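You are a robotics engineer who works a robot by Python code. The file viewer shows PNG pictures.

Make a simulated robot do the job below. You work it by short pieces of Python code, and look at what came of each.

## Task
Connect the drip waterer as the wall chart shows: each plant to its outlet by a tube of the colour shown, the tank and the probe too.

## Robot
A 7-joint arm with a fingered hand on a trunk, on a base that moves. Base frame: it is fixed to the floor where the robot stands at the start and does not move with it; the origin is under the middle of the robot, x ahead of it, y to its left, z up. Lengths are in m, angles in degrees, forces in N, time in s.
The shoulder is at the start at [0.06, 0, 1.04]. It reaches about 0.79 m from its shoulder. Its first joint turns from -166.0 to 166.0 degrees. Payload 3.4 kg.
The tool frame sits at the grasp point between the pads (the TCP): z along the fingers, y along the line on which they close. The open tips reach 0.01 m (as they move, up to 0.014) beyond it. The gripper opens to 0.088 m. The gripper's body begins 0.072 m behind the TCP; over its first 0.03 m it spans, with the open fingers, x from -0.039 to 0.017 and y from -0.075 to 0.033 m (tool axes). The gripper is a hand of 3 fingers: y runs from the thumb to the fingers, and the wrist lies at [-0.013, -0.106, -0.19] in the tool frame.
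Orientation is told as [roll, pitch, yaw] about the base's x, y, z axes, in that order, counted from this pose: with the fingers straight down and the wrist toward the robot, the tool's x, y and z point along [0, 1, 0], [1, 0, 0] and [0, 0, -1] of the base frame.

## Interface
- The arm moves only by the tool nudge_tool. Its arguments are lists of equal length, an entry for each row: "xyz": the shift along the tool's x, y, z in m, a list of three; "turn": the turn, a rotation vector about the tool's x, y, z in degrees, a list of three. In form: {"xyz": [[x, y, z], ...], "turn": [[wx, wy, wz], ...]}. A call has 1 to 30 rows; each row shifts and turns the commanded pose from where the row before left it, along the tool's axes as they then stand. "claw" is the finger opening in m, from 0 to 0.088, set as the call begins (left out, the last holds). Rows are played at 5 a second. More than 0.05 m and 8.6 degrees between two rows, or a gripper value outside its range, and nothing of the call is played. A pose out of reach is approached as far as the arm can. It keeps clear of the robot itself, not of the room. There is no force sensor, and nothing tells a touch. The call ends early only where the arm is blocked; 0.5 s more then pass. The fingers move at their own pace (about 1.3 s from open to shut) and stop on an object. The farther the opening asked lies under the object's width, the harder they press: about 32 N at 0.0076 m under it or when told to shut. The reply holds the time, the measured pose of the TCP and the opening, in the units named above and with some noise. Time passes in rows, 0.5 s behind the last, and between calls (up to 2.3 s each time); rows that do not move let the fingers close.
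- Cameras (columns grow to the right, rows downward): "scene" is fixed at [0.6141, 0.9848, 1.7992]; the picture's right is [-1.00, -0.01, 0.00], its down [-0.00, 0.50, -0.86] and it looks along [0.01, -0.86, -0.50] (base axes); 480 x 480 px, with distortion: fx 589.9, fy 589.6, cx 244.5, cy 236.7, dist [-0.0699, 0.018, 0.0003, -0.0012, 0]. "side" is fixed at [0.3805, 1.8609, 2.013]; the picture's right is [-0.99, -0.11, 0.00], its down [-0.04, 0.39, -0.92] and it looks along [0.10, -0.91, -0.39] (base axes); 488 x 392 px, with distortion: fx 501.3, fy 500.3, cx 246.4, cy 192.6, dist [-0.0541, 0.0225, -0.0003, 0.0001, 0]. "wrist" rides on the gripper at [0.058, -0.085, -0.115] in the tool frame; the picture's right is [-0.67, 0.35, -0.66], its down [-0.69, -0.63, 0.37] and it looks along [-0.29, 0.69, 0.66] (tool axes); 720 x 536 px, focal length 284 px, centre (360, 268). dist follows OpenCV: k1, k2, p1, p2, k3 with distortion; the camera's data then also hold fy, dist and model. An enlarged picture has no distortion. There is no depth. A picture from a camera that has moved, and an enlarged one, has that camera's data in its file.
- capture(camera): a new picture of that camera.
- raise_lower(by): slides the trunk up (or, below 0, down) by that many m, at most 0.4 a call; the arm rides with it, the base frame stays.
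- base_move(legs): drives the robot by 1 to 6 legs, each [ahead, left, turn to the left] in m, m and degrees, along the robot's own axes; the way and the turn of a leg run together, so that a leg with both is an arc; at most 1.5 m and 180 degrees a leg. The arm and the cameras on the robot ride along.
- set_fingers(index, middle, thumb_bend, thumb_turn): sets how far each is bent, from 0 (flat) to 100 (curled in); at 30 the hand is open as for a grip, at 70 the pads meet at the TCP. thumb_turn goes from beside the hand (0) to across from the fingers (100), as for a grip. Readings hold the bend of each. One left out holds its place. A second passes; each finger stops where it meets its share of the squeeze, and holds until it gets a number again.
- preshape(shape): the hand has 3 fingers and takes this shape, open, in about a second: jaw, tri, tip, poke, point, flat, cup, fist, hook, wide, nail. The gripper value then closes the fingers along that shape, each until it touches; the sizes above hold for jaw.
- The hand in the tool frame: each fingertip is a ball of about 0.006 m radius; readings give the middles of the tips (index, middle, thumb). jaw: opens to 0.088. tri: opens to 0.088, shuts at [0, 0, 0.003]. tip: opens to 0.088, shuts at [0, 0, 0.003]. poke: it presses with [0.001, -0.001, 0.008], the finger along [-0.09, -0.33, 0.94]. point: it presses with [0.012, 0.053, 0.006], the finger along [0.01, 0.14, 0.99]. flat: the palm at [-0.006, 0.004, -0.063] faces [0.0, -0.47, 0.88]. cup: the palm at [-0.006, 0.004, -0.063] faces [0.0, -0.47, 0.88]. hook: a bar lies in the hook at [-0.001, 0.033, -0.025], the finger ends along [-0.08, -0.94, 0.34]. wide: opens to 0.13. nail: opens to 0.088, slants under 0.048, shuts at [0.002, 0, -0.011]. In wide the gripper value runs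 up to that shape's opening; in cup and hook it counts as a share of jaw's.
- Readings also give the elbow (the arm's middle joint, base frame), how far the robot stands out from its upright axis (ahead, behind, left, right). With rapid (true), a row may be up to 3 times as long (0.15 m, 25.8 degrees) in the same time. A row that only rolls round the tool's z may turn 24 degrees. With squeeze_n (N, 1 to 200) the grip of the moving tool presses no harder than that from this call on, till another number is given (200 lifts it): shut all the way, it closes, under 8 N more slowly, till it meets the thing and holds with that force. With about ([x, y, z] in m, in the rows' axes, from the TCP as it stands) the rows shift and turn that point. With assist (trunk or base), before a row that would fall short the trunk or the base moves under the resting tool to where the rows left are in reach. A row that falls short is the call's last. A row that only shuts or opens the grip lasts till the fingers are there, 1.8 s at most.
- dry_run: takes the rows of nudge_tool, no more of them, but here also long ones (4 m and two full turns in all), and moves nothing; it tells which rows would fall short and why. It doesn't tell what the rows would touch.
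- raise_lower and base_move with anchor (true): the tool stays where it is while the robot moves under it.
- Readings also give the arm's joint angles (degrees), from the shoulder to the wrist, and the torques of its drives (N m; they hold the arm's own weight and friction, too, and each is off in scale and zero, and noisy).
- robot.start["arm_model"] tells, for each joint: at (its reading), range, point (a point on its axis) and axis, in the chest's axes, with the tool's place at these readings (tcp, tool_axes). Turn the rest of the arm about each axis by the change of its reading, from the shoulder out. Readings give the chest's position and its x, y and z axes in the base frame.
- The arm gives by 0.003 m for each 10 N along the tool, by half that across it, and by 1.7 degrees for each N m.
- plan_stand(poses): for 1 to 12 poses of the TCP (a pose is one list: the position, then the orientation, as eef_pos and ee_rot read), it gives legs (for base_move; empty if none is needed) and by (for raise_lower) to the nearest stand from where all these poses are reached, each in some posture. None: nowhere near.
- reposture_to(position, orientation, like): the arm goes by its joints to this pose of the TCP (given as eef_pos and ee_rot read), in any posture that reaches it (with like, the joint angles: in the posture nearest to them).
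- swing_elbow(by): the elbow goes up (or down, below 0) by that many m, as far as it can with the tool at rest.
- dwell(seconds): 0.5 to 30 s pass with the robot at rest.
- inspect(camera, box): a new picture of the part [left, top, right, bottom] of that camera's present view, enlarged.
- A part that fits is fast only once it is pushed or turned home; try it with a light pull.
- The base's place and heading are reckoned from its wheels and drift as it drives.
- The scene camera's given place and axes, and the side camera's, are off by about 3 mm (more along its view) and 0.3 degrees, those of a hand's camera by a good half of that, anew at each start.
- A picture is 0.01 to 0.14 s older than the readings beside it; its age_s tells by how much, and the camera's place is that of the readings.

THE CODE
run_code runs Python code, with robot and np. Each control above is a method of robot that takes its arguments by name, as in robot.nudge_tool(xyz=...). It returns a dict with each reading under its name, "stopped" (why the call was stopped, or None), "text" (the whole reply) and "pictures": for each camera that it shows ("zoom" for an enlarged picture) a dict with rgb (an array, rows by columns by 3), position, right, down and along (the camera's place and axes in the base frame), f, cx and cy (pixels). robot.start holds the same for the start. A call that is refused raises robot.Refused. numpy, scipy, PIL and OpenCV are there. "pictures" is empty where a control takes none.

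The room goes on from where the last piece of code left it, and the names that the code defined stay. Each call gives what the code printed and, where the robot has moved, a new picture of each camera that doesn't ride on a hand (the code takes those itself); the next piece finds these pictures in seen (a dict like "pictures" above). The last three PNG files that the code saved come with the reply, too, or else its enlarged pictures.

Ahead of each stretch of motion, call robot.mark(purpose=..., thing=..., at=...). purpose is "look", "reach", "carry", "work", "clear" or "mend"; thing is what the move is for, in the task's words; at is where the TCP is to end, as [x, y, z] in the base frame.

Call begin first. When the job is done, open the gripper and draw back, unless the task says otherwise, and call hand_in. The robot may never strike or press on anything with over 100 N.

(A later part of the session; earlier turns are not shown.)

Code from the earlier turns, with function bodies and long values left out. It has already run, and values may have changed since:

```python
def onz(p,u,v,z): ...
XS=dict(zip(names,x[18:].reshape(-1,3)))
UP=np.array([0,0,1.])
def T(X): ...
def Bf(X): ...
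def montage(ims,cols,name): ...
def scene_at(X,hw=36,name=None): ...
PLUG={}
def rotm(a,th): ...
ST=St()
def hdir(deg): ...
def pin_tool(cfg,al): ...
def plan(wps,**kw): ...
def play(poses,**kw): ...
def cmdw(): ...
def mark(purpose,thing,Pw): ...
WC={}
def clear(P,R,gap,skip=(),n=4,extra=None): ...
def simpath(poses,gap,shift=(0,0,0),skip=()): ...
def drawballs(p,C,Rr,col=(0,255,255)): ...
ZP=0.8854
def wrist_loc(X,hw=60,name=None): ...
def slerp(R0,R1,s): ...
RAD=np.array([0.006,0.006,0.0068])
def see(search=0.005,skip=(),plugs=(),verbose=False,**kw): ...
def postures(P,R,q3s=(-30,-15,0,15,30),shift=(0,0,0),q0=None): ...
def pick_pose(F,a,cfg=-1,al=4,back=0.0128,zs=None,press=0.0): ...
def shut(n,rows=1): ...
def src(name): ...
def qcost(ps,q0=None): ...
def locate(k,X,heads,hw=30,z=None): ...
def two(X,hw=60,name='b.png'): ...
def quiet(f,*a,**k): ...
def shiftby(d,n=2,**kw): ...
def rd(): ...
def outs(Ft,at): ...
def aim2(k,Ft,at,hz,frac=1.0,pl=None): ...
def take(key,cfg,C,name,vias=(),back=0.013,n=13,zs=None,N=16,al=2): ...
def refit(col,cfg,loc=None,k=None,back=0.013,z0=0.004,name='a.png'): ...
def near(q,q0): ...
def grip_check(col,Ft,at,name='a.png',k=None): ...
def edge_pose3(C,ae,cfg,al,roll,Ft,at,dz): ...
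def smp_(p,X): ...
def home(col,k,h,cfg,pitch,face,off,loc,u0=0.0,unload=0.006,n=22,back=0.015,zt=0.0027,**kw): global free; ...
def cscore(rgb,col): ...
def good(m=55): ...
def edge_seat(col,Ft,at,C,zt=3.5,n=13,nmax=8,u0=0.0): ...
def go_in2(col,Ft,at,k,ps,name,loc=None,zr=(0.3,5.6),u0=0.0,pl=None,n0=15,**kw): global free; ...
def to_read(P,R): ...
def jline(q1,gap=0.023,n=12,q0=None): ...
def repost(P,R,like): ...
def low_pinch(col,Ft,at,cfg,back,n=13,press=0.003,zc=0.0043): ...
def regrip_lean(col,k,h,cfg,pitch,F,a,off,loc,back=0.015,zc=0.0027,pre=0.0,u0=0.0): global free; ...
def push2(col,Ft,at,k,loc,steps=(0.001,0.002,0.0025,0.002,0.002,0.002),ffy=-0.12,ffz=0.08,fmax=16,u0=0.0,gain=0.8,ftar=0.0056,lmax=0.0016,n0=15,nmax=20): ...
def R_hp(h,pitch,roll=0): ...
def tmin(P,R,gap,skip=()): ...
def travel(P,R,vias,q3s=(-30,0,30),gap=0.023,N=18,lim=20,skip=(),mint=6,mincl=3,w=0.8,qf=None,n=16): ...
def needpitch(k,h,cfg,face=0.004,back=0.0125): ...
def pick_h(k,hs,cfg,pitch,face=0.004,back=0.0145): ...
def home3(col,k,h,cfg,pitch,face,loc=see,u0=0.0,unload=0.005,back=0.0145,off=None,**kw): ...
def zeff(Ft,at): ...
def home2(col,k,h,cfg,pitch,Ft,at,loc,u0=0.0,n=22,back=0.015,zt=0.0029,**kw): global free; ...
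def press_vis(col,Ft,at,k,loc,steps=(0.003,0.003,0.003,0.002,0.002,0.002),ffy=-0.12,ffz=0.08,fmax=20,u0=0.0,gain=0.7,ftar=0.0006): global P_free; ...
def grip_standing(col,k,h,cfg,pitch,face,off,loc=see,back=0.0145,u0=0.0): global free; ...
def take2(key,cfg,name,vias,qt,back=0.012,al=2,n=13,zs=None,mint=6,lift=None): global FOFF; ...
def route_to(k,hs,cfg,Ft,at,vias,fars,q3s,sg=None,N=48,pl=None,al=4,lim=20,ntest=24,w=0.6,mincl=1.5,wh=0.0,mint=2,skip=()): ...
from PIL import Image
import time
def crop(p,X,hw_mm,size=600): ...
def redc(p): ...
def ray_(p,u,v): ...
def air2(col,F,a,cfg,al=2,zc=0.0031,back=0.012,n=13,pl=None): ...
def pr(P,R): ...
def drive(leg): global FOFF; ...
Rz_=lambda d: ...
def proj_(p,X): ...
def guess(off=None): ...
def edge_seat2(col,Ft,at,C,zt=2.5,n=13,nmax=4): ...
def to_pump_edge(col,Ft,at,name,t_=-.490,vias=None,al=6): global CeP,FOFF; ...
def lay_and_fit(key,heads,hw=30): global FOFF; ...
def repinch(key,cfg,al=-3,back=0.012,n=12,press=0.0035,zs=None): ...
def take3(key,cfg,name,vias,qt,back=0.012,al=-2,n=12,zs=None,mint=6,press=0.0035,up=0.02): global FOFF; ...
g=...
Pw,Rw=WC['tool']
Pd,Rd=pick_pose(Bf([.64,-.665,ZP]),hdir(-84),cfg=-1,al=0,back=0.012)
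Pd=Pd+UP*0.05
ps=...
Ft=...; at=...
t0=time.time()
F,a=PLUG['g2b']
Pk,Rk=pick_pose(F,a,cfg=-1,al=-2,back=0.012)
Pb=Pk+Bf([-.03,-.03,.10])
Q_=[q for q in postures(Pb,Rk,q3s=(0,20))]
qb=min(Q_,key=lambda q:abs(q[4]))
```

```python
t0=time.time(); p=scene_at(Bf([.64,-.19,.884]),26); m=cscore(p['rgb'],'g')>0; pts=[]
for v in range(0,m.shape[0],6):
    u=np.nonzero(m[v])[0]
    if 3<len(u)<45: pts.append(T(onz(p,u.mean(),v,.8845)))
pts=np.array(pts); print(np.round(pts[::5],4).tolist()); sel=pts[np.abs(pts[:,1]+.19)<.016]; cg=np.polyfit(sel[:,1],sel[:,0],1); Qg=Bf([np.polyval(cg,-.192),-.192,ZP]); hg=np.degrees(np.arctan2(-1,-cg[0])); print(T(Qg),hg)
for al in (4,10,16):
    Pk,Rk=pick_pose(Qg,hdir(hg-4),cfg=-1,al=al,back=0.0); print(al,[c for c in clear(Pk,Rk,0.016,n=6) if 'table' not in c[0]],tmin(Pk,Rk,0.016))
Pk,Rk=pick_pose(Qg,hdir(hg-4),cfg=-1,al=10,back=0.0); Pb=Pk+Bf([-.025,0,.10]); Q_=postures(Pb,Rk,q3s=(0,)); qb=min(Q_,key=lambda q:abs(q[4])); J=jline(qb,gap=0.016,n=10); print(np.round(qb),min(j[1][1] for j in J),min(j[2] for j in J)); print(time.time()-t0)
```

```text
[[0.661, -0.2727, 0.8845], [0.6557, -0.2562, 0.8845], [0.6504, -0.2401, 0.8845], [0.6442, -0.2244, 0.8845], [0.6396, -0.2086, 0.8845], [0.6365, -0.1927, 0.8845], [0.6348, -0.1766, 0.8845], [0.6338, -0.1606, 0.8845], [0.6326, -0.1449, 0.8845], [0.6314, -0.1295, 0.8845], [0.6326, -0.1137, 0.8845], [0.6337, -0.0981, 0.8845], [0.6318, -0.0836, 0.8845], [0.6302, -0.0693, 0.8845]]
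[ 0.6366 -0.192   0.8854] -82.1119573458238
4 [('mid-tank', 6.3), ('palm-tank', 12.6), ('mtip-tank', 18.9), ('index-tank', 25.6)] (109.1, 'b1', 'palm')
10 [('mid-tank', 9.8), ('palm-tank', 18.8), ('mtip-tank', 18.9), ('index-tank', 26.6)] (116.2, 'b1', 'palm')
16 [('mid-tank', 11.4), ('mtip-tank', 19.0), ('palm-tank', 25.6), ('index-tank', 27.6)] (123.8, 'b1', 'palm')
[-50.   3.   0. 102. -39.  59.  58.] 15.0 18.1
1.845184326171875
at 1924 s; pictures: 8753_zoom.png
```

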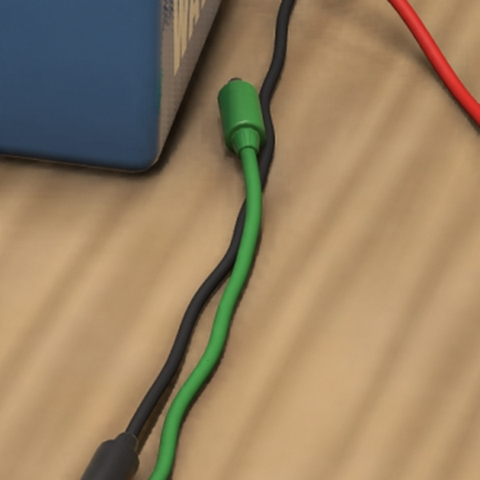

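```python
t0=time.time(); Pk,Rk=pick_pose(Qg,hdir(hg-4),cfg=-1,al=3,back=0.0); Pb=Pk+Bf([-.05,0,.10]); qb=min(postures(Pb,Rk,q3s=(0,)),key=lambda q:abs(q[4])); J=jline(qb,gap=0.016,n=10); print(np.round(qb),min(j[1][1] for j in J),min(j[2] for j in J))
mark('mend','green tube',Pk); Pc,Rc=cmdw(); r=repost(Pb,Rk,qb); FOFF=Bf([-.002,-.001,-.0015])
r=quiet(play,plan([(Pk-FOFF+Bf([-.005,0,.035]),Rk,3),(Pk-FOFF+UP*0.010,Rk,2)]),claw=0.018,squeeze_n=10); quiet(see); Pw,Rw=WC['tool']; print([o[0] for o in WC['obs']],T(Pw-cmdw()[0]),r['joint angles']); f0=rd()-T(cmdw()[0])
p=scene_at(Qg+UP*0.006,13); tp=Pw+np.array(ST.last['fingertips'])@Rw.T; w_=wrist_loc(Qg,80); montage([drawballs(p,tp,RAD,(255,255,0)),drawballs(w_,tp,RAD,(255,255,0))],2,'c.png')
Pc,Rc=cmdw(); e=(Pk-Pw)*[1,1,0]; r=quiet(play,plan([(Pc+e-UP*0.004,Rc,1.5),(Pc+e-UP*0.0115,Rc,2)])); print('down',rd(),np.round((rd()-T(cmdw()[0])-f0)*1000,1)); quiet(shut,10); r=shiftby(UP*0.02+Bf([-.006,0,0]),3); print(r['finger_gap'],r['fingertips']); two(Qg+UP*0.012,22,'b.png')
print(time.time()-t0)
```

```text
[-50.  -4.   0. 109. -34.  55.  60.] 22.0 27.4
reposture None [-62.5, -3.6, -12.3, 108.7, -35.0, 55.0, 60.5] [-0.8 -0.5 -0.8]
[] [ 0.0006 -0.0001  0.0001] [-57.7, 10.0, -15.5, 110.1, -35.9, 37.8, 62.5]
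down [ 0.6369 -0.1882  0.8908] [-1.3  0.9 -0.1]
0.0001 [[0.0015, -0.0007, 0.0018], [-0.0099, 0.0021, 0.0054], [-0.0009, -0.0082, 0.0035]]
24.965221643447876
at 1933 s; pictures: scene, side, c.png, b.png
```

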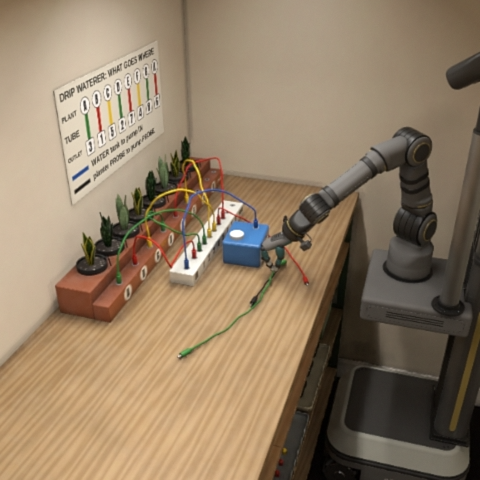

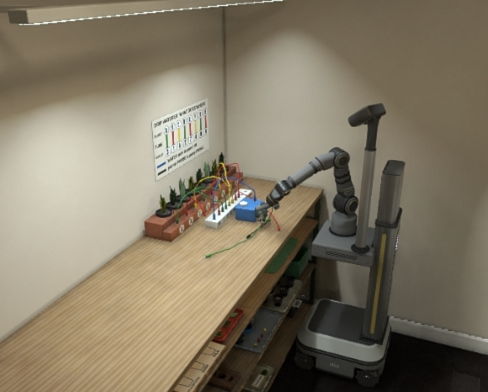

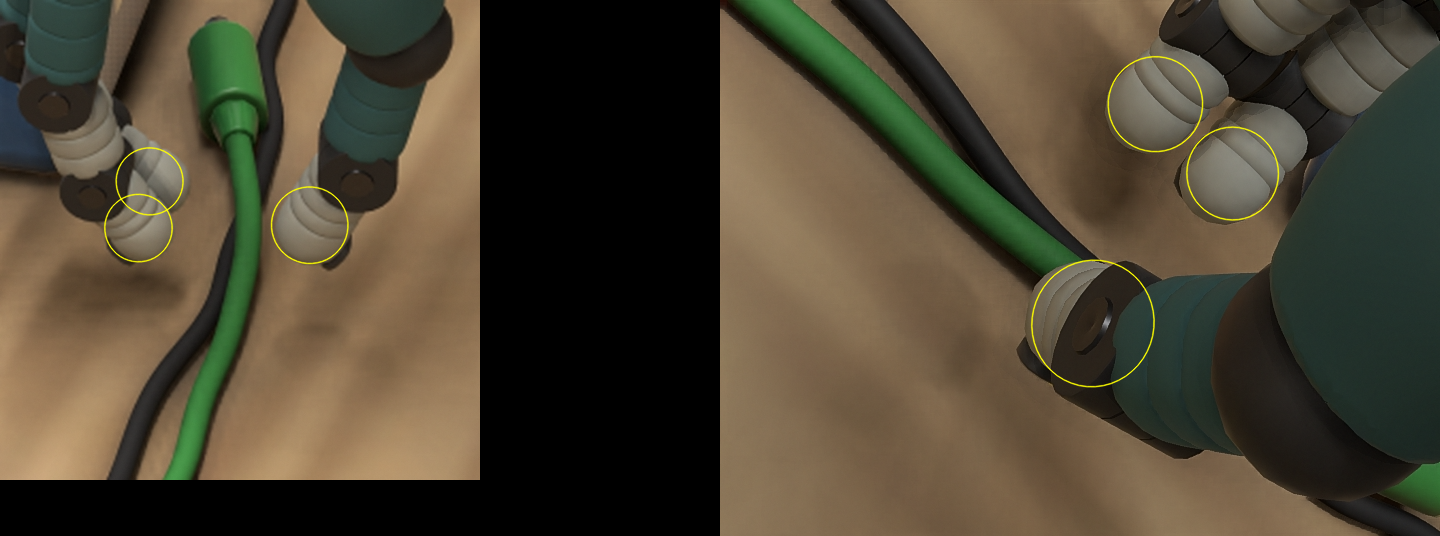

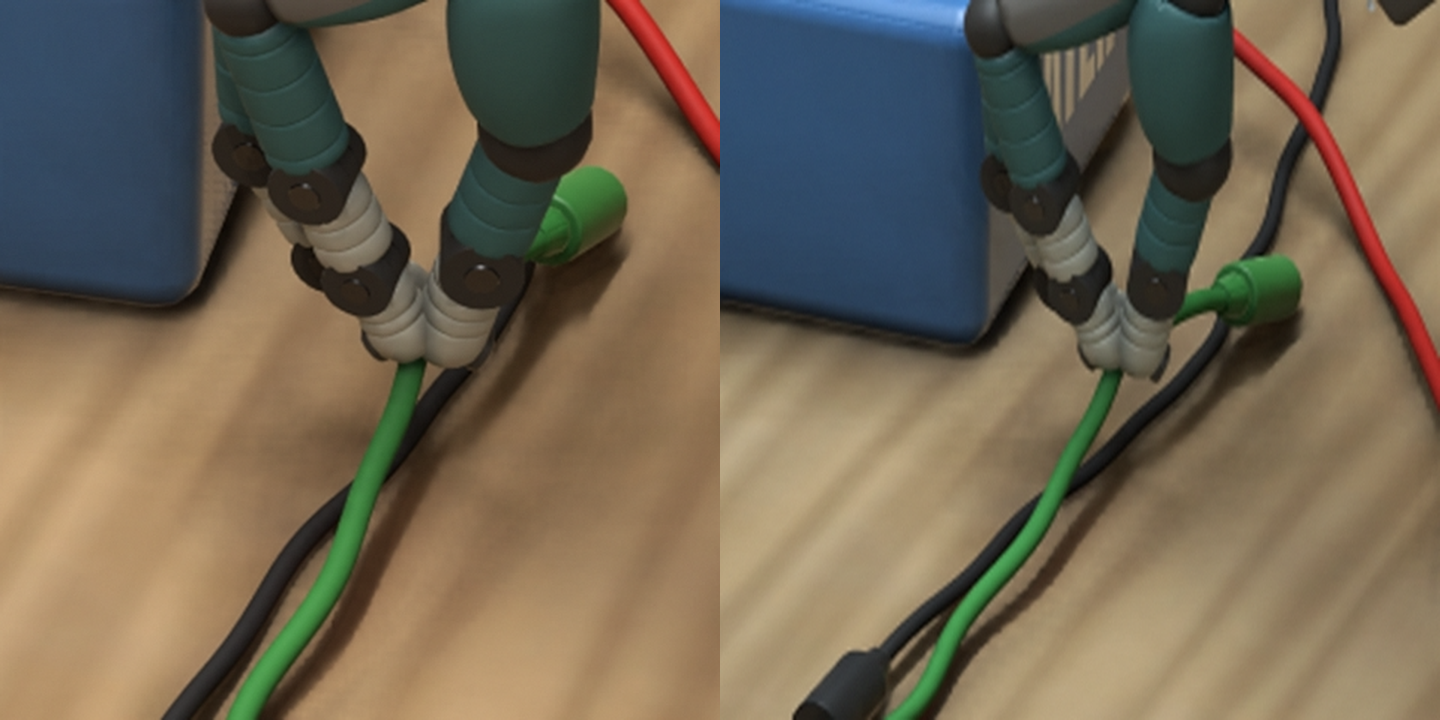

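```python
t0=time.time(); Pc,Rc=cmdw(); R2=rotm(UP,np.radians(12))@Rc; Pz=Bf([.665,-.61,.8935])
ps=plan([(Bf([.61,-.22,.945]),Rc,3),(Bf([.595,-.36,.95]),Rc,5),(Bf([.60,-.50,.945]),slerp(Rc,R2,0.5),5),(Bf([.645,-.585,.925]),R2,4),(Pz,R2,3)]); print(qcost(ps),simpath(ps,0.002))
mark('mend','green tube',Pz); r=quiet(play,ps); print(r['stopped'],r['joint angles'],r['fingertips'])
Pc,Rc=cmdw(); r=quiet(play,plan([(Pc,Rc,2),(Pc+Bf([0,-.012,.04]),Rc,3)]),claw=0.022,squeeze_n=20); quiet(see); FOFF=WC['tool'][0]-cmdw()[0]
i1=locate('g2b',Bf([.66,-.66,ZP]),(-120,-100,-80,-60),hw=50)
p=robot.inspect(camera='scene',box=[190,160,340,310])['pictures']['zoom']; Image.fromarray(p['rgb']).resize((900,900)).save('b.png'); montage([i1],1,'a.png')
print(time.time()-t0)
```

```text
(np.float64(6.754322845357869), np.float64(311.6188309702312), np.float64(38.78829711518646), 1.3214853249816199e-05, [-76, -47, -89, 114, -43, 39, -16]) (22, [('mid-tank', 4.9), ('mtip-table', 5.3), ('mid-table', 9.9), ('index-tank', 22.4), ('mtip-tank', 37.6)], [-76, -47, -89, 114, -43, 39, -16], 0.0)
None [-76.6, -48.1, -88.7, 113.7, -43.7, 39.5, -15.0] [[0.0015, -0.0007, 0.0018], [-0.0098, 0.0006, 0.0047], [-0.0009, -0.0082, 0.0035]]
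g2b [ 0.6561 -0.6883  0.8852] yaw -92.6 pitch -0.7 [110] 16.3
23.123241424560547
at 1941 s; pictures: scene, side, b.png, a.png
```

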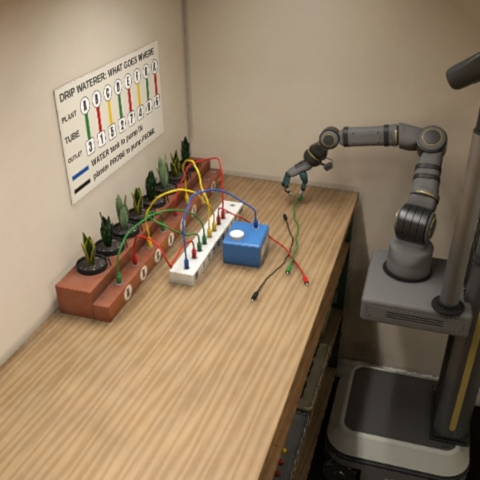

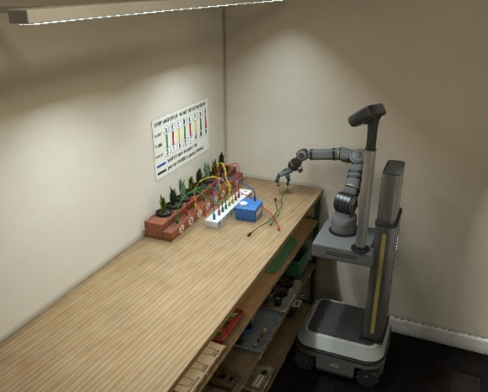

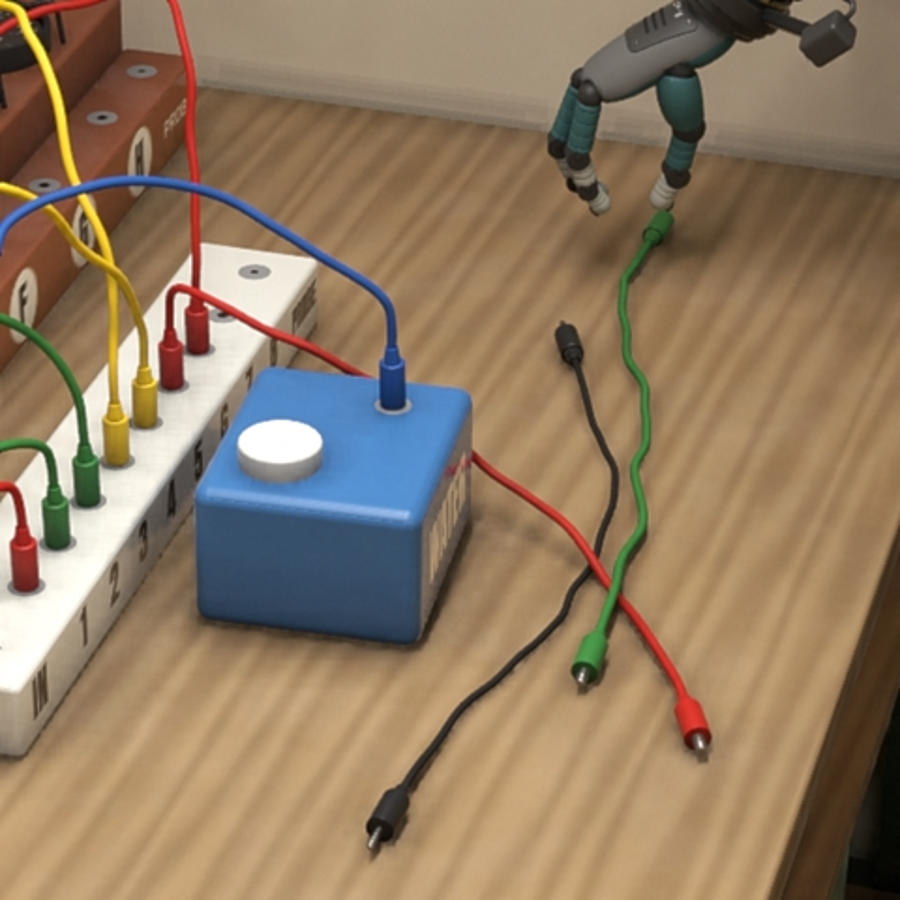

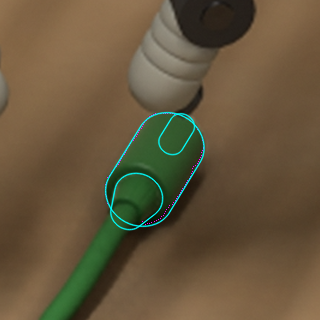

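```python
def low_pinch(col,Ft,at,cfg,back,n=13,press=0.003,zc=0.0043):
    Pw,Rw=WC['tool']; M=Ft-back*at; e=Rw@np.array([M[0]+0.002,M[1]+0.0008,0])+Rw[:,2]*(M[2]-zc); Pc,Rc=cmdw(); yaw=np.arctan2(at[1]*cfg,abs(at[0])); R2=rotm(Rw[:,2],yaw)@Rc if abs(yaw)>0.03 else Rc; f0=(rd()-T(Pc))[2]
    r=quiet(play,plan([(Pc+e*[1,1,0],R2,1.5),(Pc+e-UP*press,R2,2)])); d=(rd()-T(cmdw()[0]))[2]-f0; print('down',rd(),round(d*1000,1),round(f0*1000,1),r['stopped'])
    if d<0.0012: shiftby(-UP*min(0.002,0.0018-d),1); print('down',rd(),round(((rd()-T(cmdw()[0]))[2]-f0)*1000,1))
    quiet(shut,7); quiet(shut,10); Pc,Rc=cmdw(); quiet(play,plan([(Pc+UP*0.006,Rc,2)])); quiet(play,plan([(Pc+UP*0.018,Rc,2)]),claw=0.0,squeeze_n=n)
    return grip_check(col,np.array([cfg*back-0.002,-0.0007,0.005]),pin_tool(cfg,0))
t0=time.time(); F,a=PLUG['g2b']; Pk,Rk=pick_pose(F,a,cfg=-1,al=-3,back=0.012); Pb=Pk+Bf([0,.01,.075]); qb=min(postures(Pb,Rk,q3s=(0,)),key=lambda q:abs(q[4])); mark('mend','green plug for outlet 8',Pk)
shiftby(UP*0.035,2); J=jline(qb,gap=0.022,n=10); print(np.round(qb),min(j[1][::-1] for j in J),min(j[2] for j in J))
if min(j[1][1] for j in J)>15:
    r=repost(Pb,Rk,qb); quiet(see); FOFF=WC['tool'][0]-cmdw()[0]; print(T(FOFF)); r=quiet(play,plan([(Pk-FOFF+UP*0.035,Rk,2)])); g=repinch('g2b',-1); print(ST.last['joint angles'])
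print(time.time()-t0)
```

```text
[ 40.   5.   0. 104.  33.  46. -55.] (31.3, 'wrist-rwall') 241.4
reposture None [33.1, 5.5, -7.2, 103.6, 34.4, 46.9, -55.3] [1.2 0.2 0.1]
[-0.0024 -0.0027 -0.0002]
[ 0.6562 -0.6881  0.8855] head -92.3 slope 1.9 [107, 111] 14.3 [0.06 0.13 0.12 0.49 0.44]
[-14.6   0.2  17.9] [-1.     0.012 -0.021]
down [ 0.6591 -0.673   0.8905] 2.8 0.7 None
  t 1953.4 z 4.92 al -1.4 ay -0.01 face x -14.0 out [2.2 1.5 2.1] n [53, 39] gap 0.0061
[[0.0051, 0.0082, 0.0029], [-0.0092, 0.0078, 0.0032], [0.0001, -0.0122, 0.0028]] mean out 1.99
[40.7, 10.7, 0.1, 109.0, 40.6, 38.1, -64.5]
31.564224243164062
at 1953 s; pictures: scene, side, c.png, a.png
```

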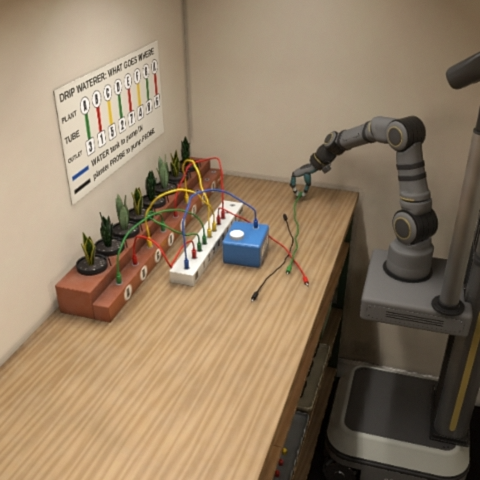

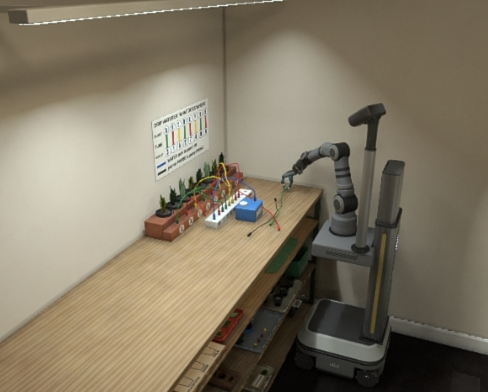

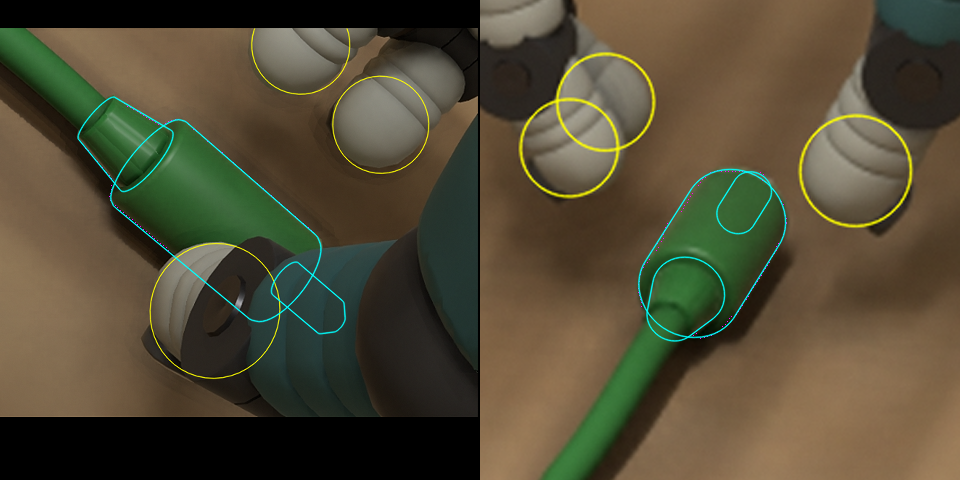

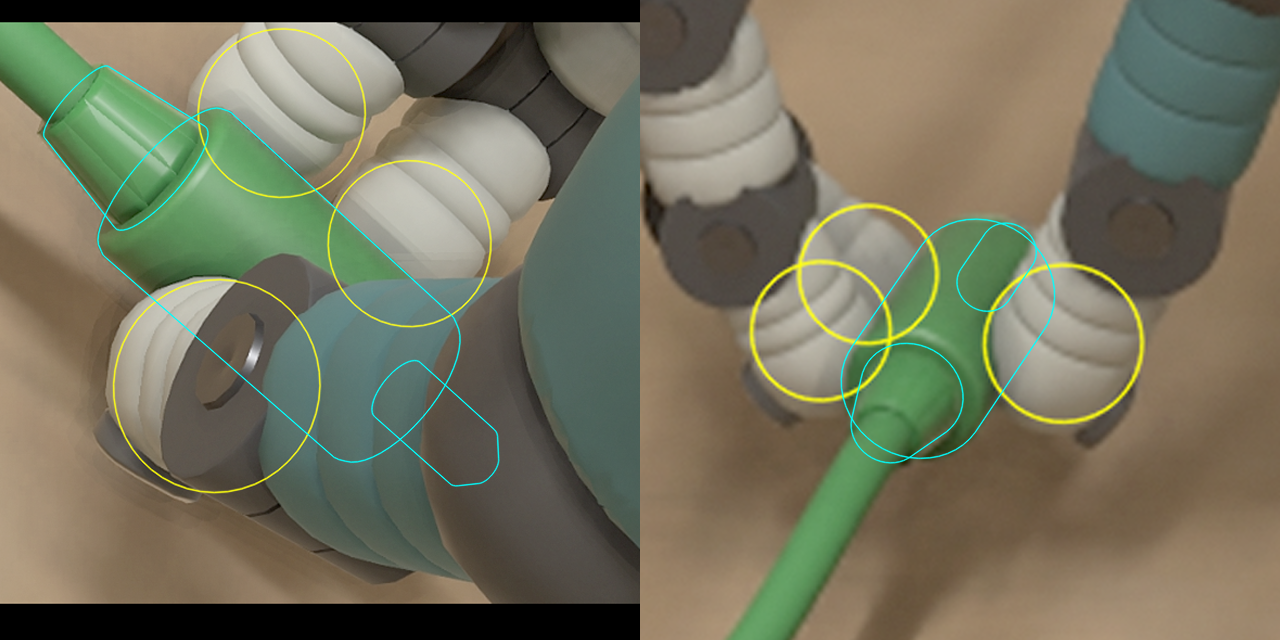

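```python
def edge_seat2(col,Ft,at,C,ot=0.45,n=13,nmax=4):
    Ft,at,z,al_=grip_check(col,Ft,at,name='c.png'); Pw,Rw=WC['tool']; e=C-(Pw+Rw@(Ft-0.012*at)); a=Rw@at; e-=a*(e@a); print('  to edge',np.round(T(e)*1000,1),WC['ne'])
    if np.linalg.norm(e)>0.012 or not good(): print('NOT PRESSED'); return Ft,at,None
    Pc,Rc=cmdw(); tot=max(0.001,(outs(Ft,at)-ot)/1000+0.0005); quiet(play,plan([(Pc+e+UP*0.002,Rc,1.5),(Pc+e-UP*0.0005,Rc,1.5)])); shiftby(-UP*(tot-0.0005),2,claw=0.0,squeeze_n=4)
    for i in range(nmax):
        Ft,at,z,al_=grip_check(col,Ft,at,name='b.png'); o=outs(Ft,at); print('    mean out',round(o,2))
        if o<ot+0.35 or z<2.6 or not good(45) or tot>0.0075: break
        s=float(np.clip((o-ot)*1.2/1000,0.0006,0.002)); shiftby(-UP*s,1); tot+=s
    print('  pressed',round(tot,4),rd()); shiftby(UP*0.001,1,claw=0.0,squeeze_n=n-1); shiftby(UP*(0.009+tot),2.5,claw=0.0,squeeze_n=n); Ft,at,z,al_=grip_check(col,Ft,at); print('  mean out',round(outs(Ft,at),2)); return Ft,at,(z if good() else None)
t0=time.time(); Ft,at,z=g; Ft,at,z=to_pump_edge('g',Ft,at,'green plug for outlet 8',t_=-.495,vias=[(0.25,WC['tool'][0]+Bf([.03,.015,.03])),(0.62,Bf([.78,-.57,.955]))],al=5); print(time.time()-t0)
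if z and -0.6<outs(Ft,at)<1.5:
    Pw,Rw=WC['tool']; far=Bf([.62,-.38,ZP])
    ps=route_to('8',(40,36),-1,Ft,at,[(0.2,Pw+Bf([-.008,-.005,.028])),(0.55,Bf([.81,-.49,.985])),(0.85,Bf([.835,-.455,.972]))],[far,far],(15,40),al=7,w=0.8,mint=0,sg=-1,N=16)
    if ps: Ft,at,face=go_in2('g',Ft,at,'8',ps,'green plug into outlet 8',n0=14,nmax=16,ftar=0.005); two(XS['8']+UP*0.015,14,'b.png')
print(time.time()-t0)
```

```text
[[-11, 18, -20, 100, 28, 15, -32], [6, 17, 0, 100, 7, 13, -14], [23, 18, 20, 100, -17, 14, 5]]
qcost (np.float64(5.402250622905438), np.float64(174.5011250789286), np.float64(13.72197553265176), 7.832671348641979e-05, [6, 18, 0, 99, 6, 14, -14])
sim (13, [('ttip-pump', 5.4), ('itip-pump', 10.6), ('mtip-pump', 11.4), ('thumb-pump', 13.0), ('mtip-table', 22.0)], [6, 18, 0, 99, 6, 14, -14], 0.0001)
tubes {'g3': ('cam', 214.2), 'y1': ('index', 142.8), 'g1': ('index', 247.7), 'b1': ('cam', 97.5), 'y2': ('mid', 126.6), 'r3': ('index', 104.2), 'r2': ('index', 61.5)}
['8'] [-0.0012 -0.004   0.0003] [5.8, 17.8, -0.1, 98.3, 6.9, 13.8, -14.3]
  t 1956.6 z 5.37 al -0.4 ay -0.01 face x -14.1 out [2.5 2.1 2.4] n [50, 29] gap 0.0062
  to edge [-2.2 -0.6 -6.6] [50, 29]
  t 1960.0 z 4.61 al 13.6 ay 0.09 face x -13.5 out [-0.1  1.9  0.7] n [62, 40] gap 0.0072
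    mean out 0.79
  pressed 0.0024 [ 0.8196 -0.4926  0.9303]
  t 1961.9 z 5.36 al 3.5 ay -0.02 face x -15.0 out [0.7 2.6 2.5] n [53, 32] gap 0.0062
  mean out 2.1
36.68787932395935
36.68800067901611
at 1962 s; pictures: scene, side, c.png, b.png, a.png
```

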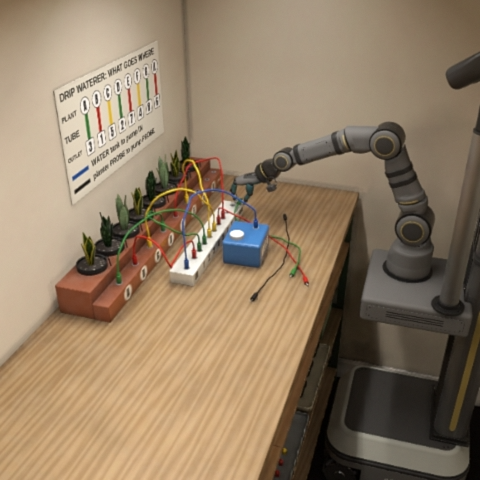

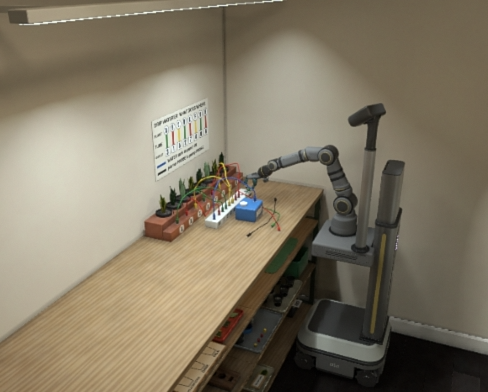

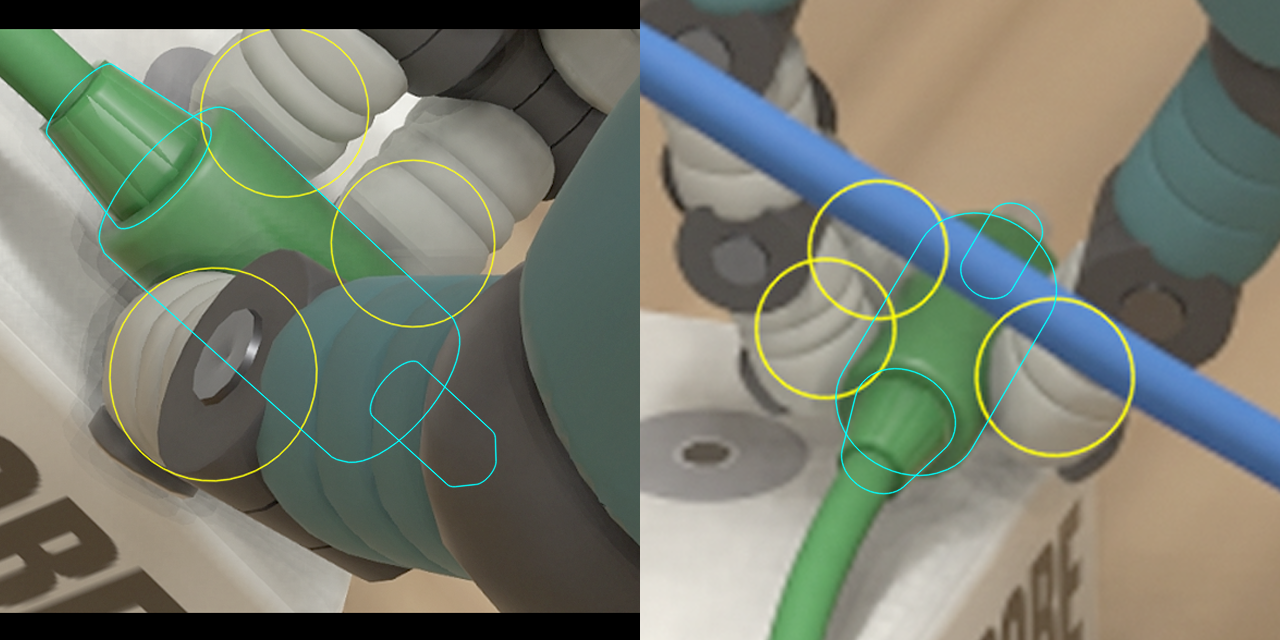

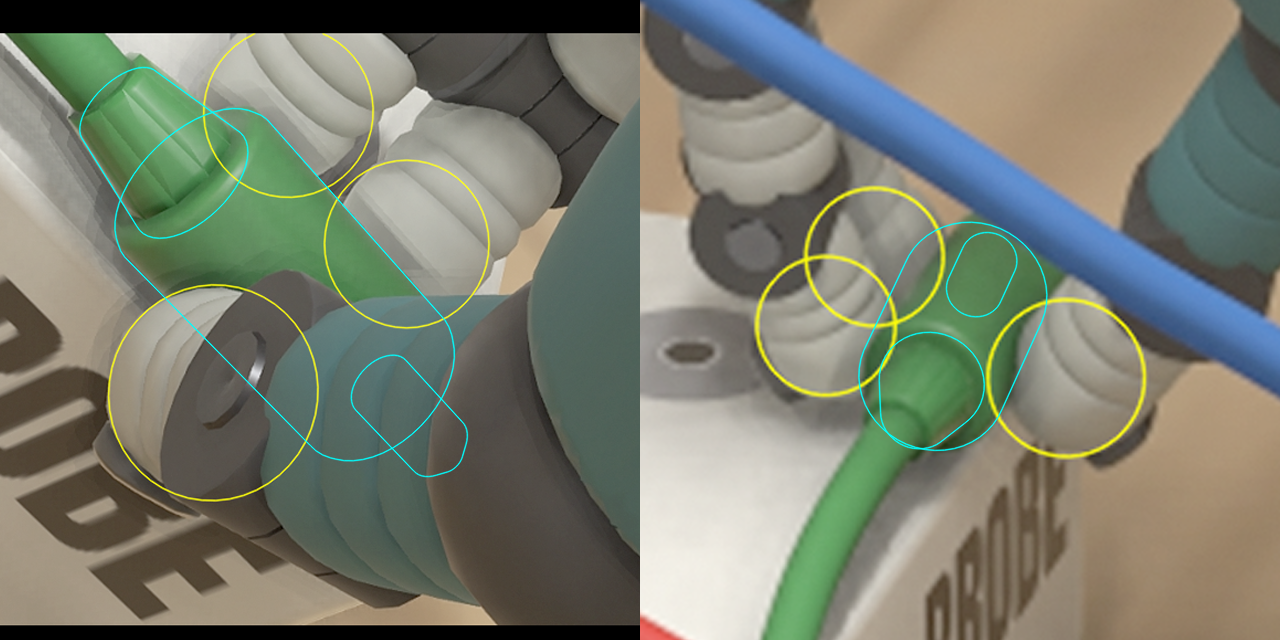

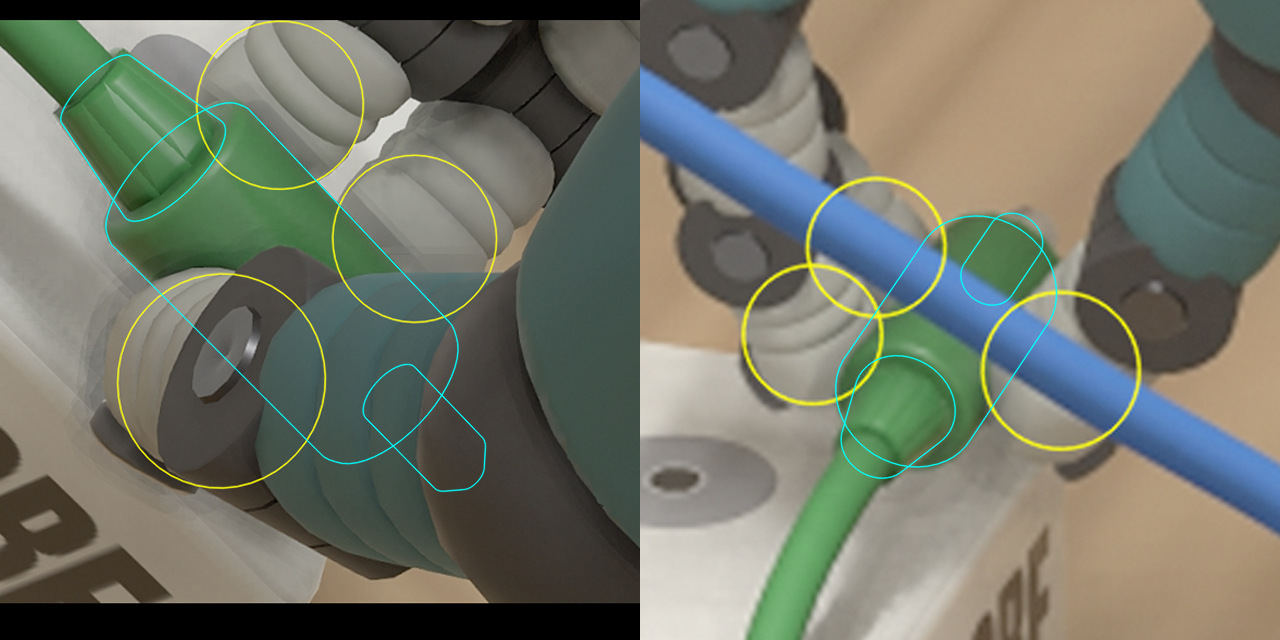

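```python
def edge_seat2(col,Ft,at,C,zt=3.0,n=13,nmax=4,first=True):
    if first: Ft,at,z,al_=grip_check(col,Ft,at,name='c.png')
    else: quiet(guess); z=zeff(Ft,at)*1000
    Pw,Rw=WC['tool']; e=C-(Pw+Rw@(Ft-0.012*at)); a=Rw@at; e-=a*(e@a); print('  to edge',np.round(T(e)*1000,1),WC['ne'])
    if np.linalg.norm(e)>0.013 or not good(): print('NOT PRESSED'); return Ft,at,None
    Pc,Rc=cmdw(); tot=max(0.001,(z-zt)/1000+0.0006); quiet(play,plan([(Pc+e+UP*0.002,Rc,1.5),(Pc+e-UP*0.0005,Rc,1.5)])); shiftby(-UP*(tot-0.0005),2,claw=0.0,squeeze_n=4)
    for i in range(nmax):
        Ft,at,z,al_=grip_check(col,Ft,at,name='b.png'); o=outs(Ft,at); zz=0.5*(z+o+2.8); print('    mean out',round(o,2),'zz',round(zz,2))
        if zz<zt+0.35 or not good(45) or tot>0.0075: break
        s=float(np.clip((zz-zt)*1.2/1000,0.0006,0.002)); shiftby(-UP*s,1); tot+=s
    print('  pressed',round(tot,4),rd()); shiftby(UP*0.001,1,claw=0.0,squeeze_n=n-1); shiftby(UP*(0.009+tot),2.5,claw=0.0,squeeze_n=n); Ft,at,z,al_=grip_check(col,Ft,at); print('  mean out',round(outs(Ft,at),2)); return Ft,at,(z if good() else None)
t0=time.time(); shiftby(Bf([0,.014,-.002]),2); Ft,at,z=edge_seat2('g',Ft,at,Bf([.8138+.0046,-.480,.9262]),first=False); print(time.time()-t0)
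if z and -0.6<outs(Ft,at)<1.6 and z<4.8:
    Pw,Rw=WC['tool']; far=Bf([.62,-.38,ZP])
    ps=route_to('8',(40,36),-1,Ft,at,[(0.2,Pw+Bf([-.008,-.012,.028])),(0.55,Bf([.81,-.49,.985])),(0.85,Bf([.835,-.455,.972]))],[far,far],(15,40),al=7,w=0.8,mint=0,sg=-1,N=16)
    if ps: Ft,at,face=go_in2('g',Ft,at,'8',ps,'green plug into outlet 8',n0=14,nmax=16,ftar=0.005); two(XS['8']+UP*0.015,14,'b.png')
print(time.time()-t0)
```

```text
to edge [-0.7 -0.1 -8. ] [53, 32]
  t 1965.7 z 4.36 al 5.8 ay 0.01 face x -14.3 out [-0.3  1.3  1.9] n [77, 45] gap 0.0053
    mean out 1.23 zz 4.19
  t 1966.8 z 4.72 al 6.7 ay 0.02 face x -14.5 out [-0.   1.8  1.4] n [67, 30] gap 0.0061
    mean out 1.14 zz 4.33
  t 1967.6 z 4.13 al 6.5 ay 0.01 face x -14.5 out [-0.6  1.2  0.8] n [68, 30] gap 0.0064
    mean out 0.55 zz 3.74
  t 1968.5 z 3.7 al 4.5 ay -0.04 face x -14.9 out [-0.8  0.5  0.4] n [63, 40] gap 0.0063
    mean out 0.13 zz 3.32
  pressed 0.0068 [ 0.8189 -0.478   0.9282]
  t 1970.9 z 2.96 al 11.1 ay 0.04 face x -13.9 out [-1.7  1.7 -0.5] n [61, 17] gap 0.0061
  mean out -0.27
67.10901427268982
[(36, [17, 23, 15, 118, -2, -40, 80]), (36, [40, 28, 40, 118, 2, -40, 66]), (40, [20, 24, 15, 117, -12, -40, 86]), (40, [42, 29, 40, 117, -8, -38, 71])]
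h 40 cost 0.88 rot 107 4.6 s end clear [('mid-pump', 2.2), ('mtip-pump', 2.9), ('ttip-pump', 11.7)] tilt [-0. -0.]
plug [(-86, 6), (-86, 6), (-86, 5), (-86, 5), (-86, 5), (-89, 13), (-91, 26), (-92, 40), (-90, 56), (-84, 73), (-71, 86), (-93, 90)]
out [ 0.15  0.11  0.08  0.04  0.01 -0.01 -0.04 -0.1  -0.2  -0.32 -0.42 -0.45]
qcost (np.float64(8.449414398624226), np.float64(300.7555217976176), np.float64(1.1519172187234699), 9.438314972397377e-05, [39, 29, 38, 117, -8, -38, 73])
sim (23, [('mid-pump', 12.5), ('mtip-pump', 13.2), ('ttip-pump', 13.7), ('ttip-plug7', 16.3), ('thumb-plug7', 17.7)], [39, 29, 38, 117, -8, -38, 73], 0.0001)
tubes {'g3': ('ttip', 176.3), 'y1': ('ttip', 99.2), 'g1': ('ttip', 213.1), 'b1': ('cam', 90.7), 'y2': ('itip', 118.2), 'r3': ('ttip', 59.6), 'r2': ('ttip', 19.8)}
  tip [1.93 2.84 5.05] tilt [ 0.4 -2.8] Mt [-2.1  0.4  4.4] al 9.5 [2, 0] 0.4 t-c [-2.1  0.6  0. ] gap 0.0
HALT
127.59907484054565
at 1980 s; pictures: scene, side, a.png, b.png
```

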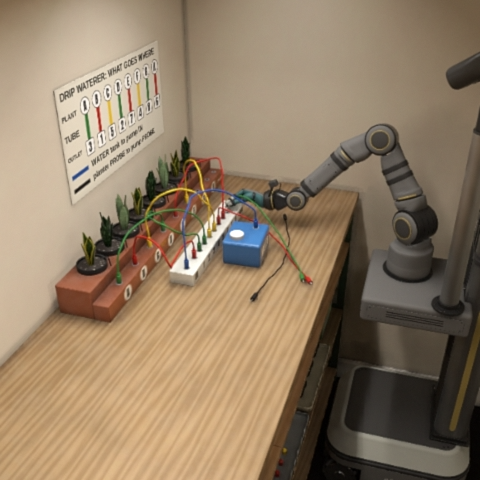

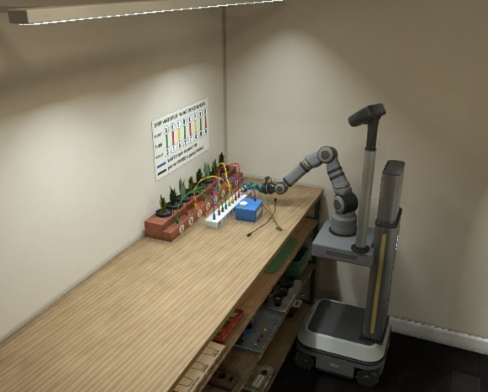

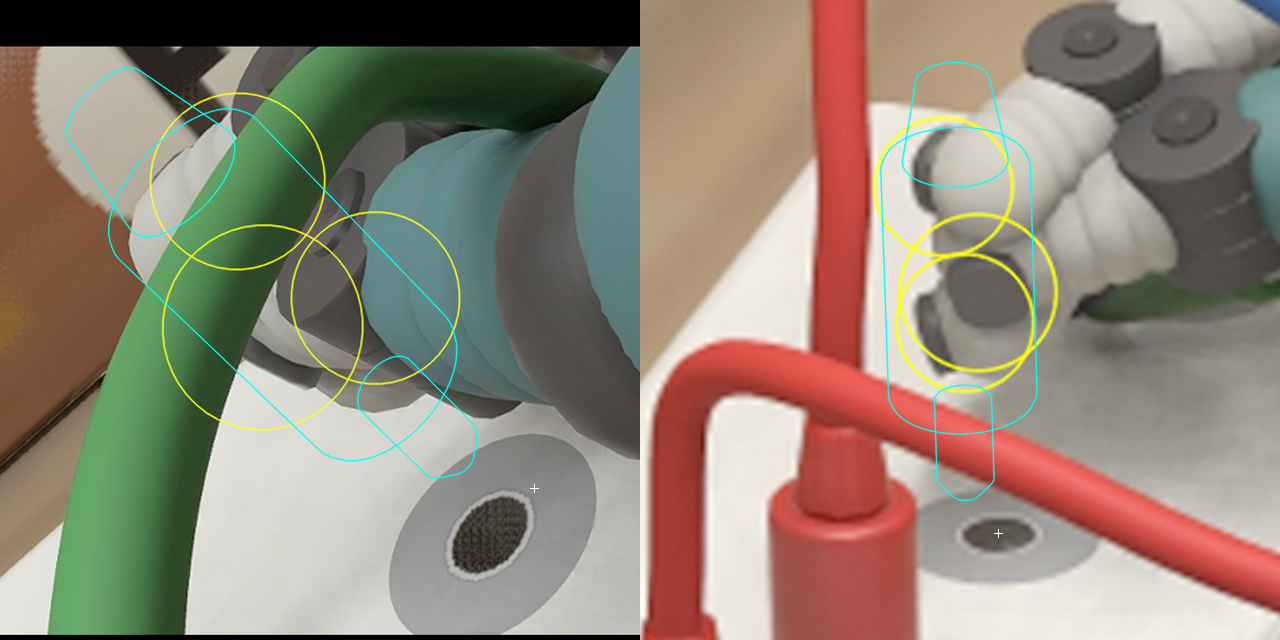

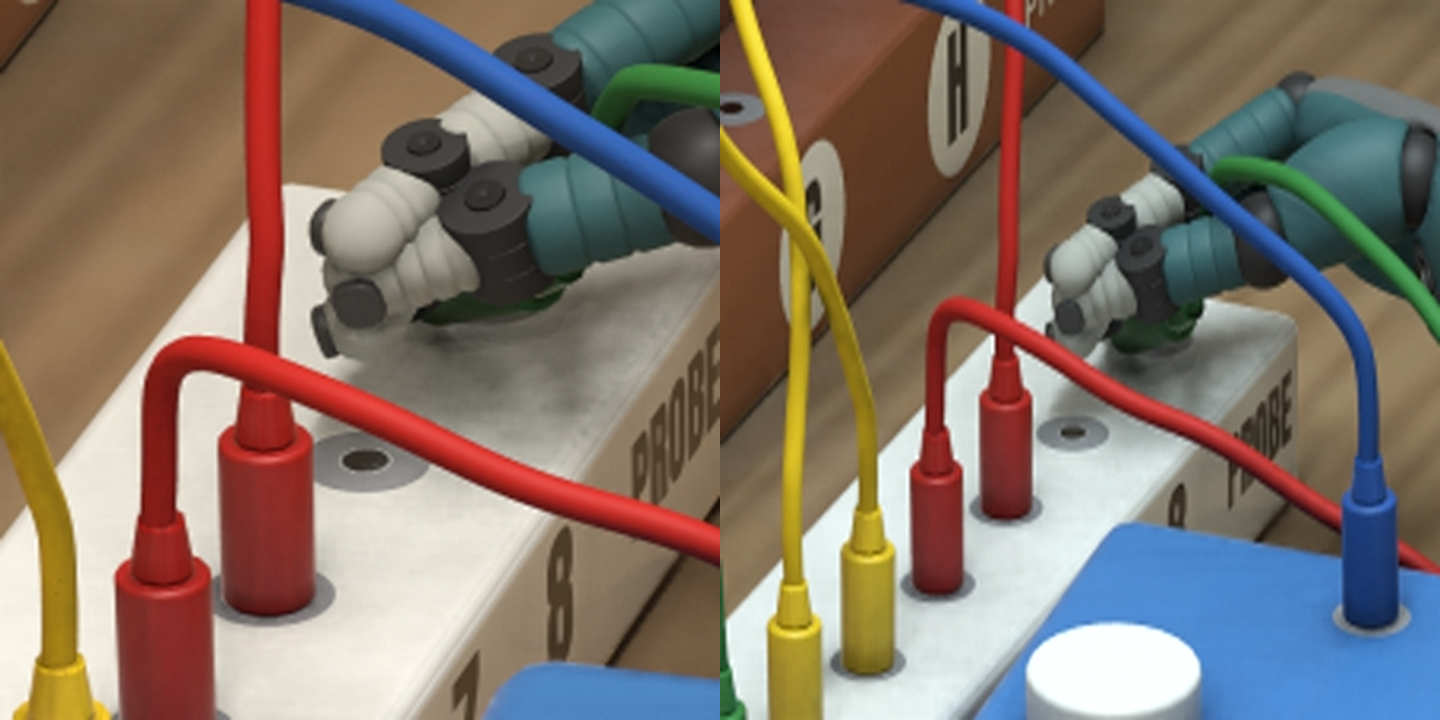

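```python
t0=time.time(); quiet(guess); Pw,Rw=WC['tool']; Pk,Rk=pick_pose(Bf([.745,-.655,ZP]),hdir(-80),cfg=-1,al=-2,back=0.012); Pl=Pk+UP*0.005
ps=travel(Pl,Rk,[(0.15,Pw+Bf([-.012,-.015,.022])),(0.45,Bf([.79,-.54,.975])),(0.8,Bf([.755,-.62,.925]))],q3s=(0,20,40),gap=0.002,N=18,mincl=2,mint=2,n=16,qf=lambda q:abs(q[4])<90 and q[5]>0)
if ps:
    mark('mend','green plug for outlet 8',Pl); r=quiet(play,ps,claw=0.0,squeeze_n=8); print(r['joint angles']); quiet(see); FOFF=WC['tool'][0]-cmdw()[0]; two(Bf([.745,-.64,.90]),30,'a.png'); F,a=lay_and_fit('g2b',(-100,-80,-60),hw=40)
    p=robot.inspect(camera='scene',box=[190,160,340,310])['pictures']['zoom']; Image.fromarray(p['rgb']).resize((900,900)).save('b.png')
print(time.time()-t0)
```

```text
[[62, 30, 40, 91, 9, 38, -46], [47, 26, 20, 91, 25, 40, -57], [32, 25, 0, 91, 38, 43, -65]]
qcost (np.float64(14.154939628441468), np.float64(400.4289510697895), np.float64(1.5124864784172152), 9.506961736055557e-05, [70, 35, 52, 91, -5, 38, -37])
sim (18, [('mtip-table', 5.9), ('mid-table', 10.4), ('mtip-pump', 16.9), ('mid-pump', 17.1), ('ttip-plug7', 19.8)], [70, 35, 52, 91, -5, 38, -37], 0.0001)
tubes {'g3': ('thumb', 178.8), 'y1': ('thumb', 102.1), 'g1': ('ttip', 215.2), 'b1': ('cam', 111.3), 'y2': ('itip', 120.5), 'r3': ('ttip', 63.0), 'r2': ('ttip', 23.0)}
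[68.0, 33.1, 48.9, 91.0, -0.6, 37.6, -39.6]
g2b [ 0.7635 -0.6892  0.8852] yaw -71.8 pitch -0.7 [98] 14.6
[ 0.7613 -0.6868  0.8854] head -75.9 slope 4.3 [32, 77] 9.0 [0.07 0.2  0.13 0.46 0.54]
55.876885652542114
at 1990 s; pictures: scene, side, a.png, c.png, b.png
```

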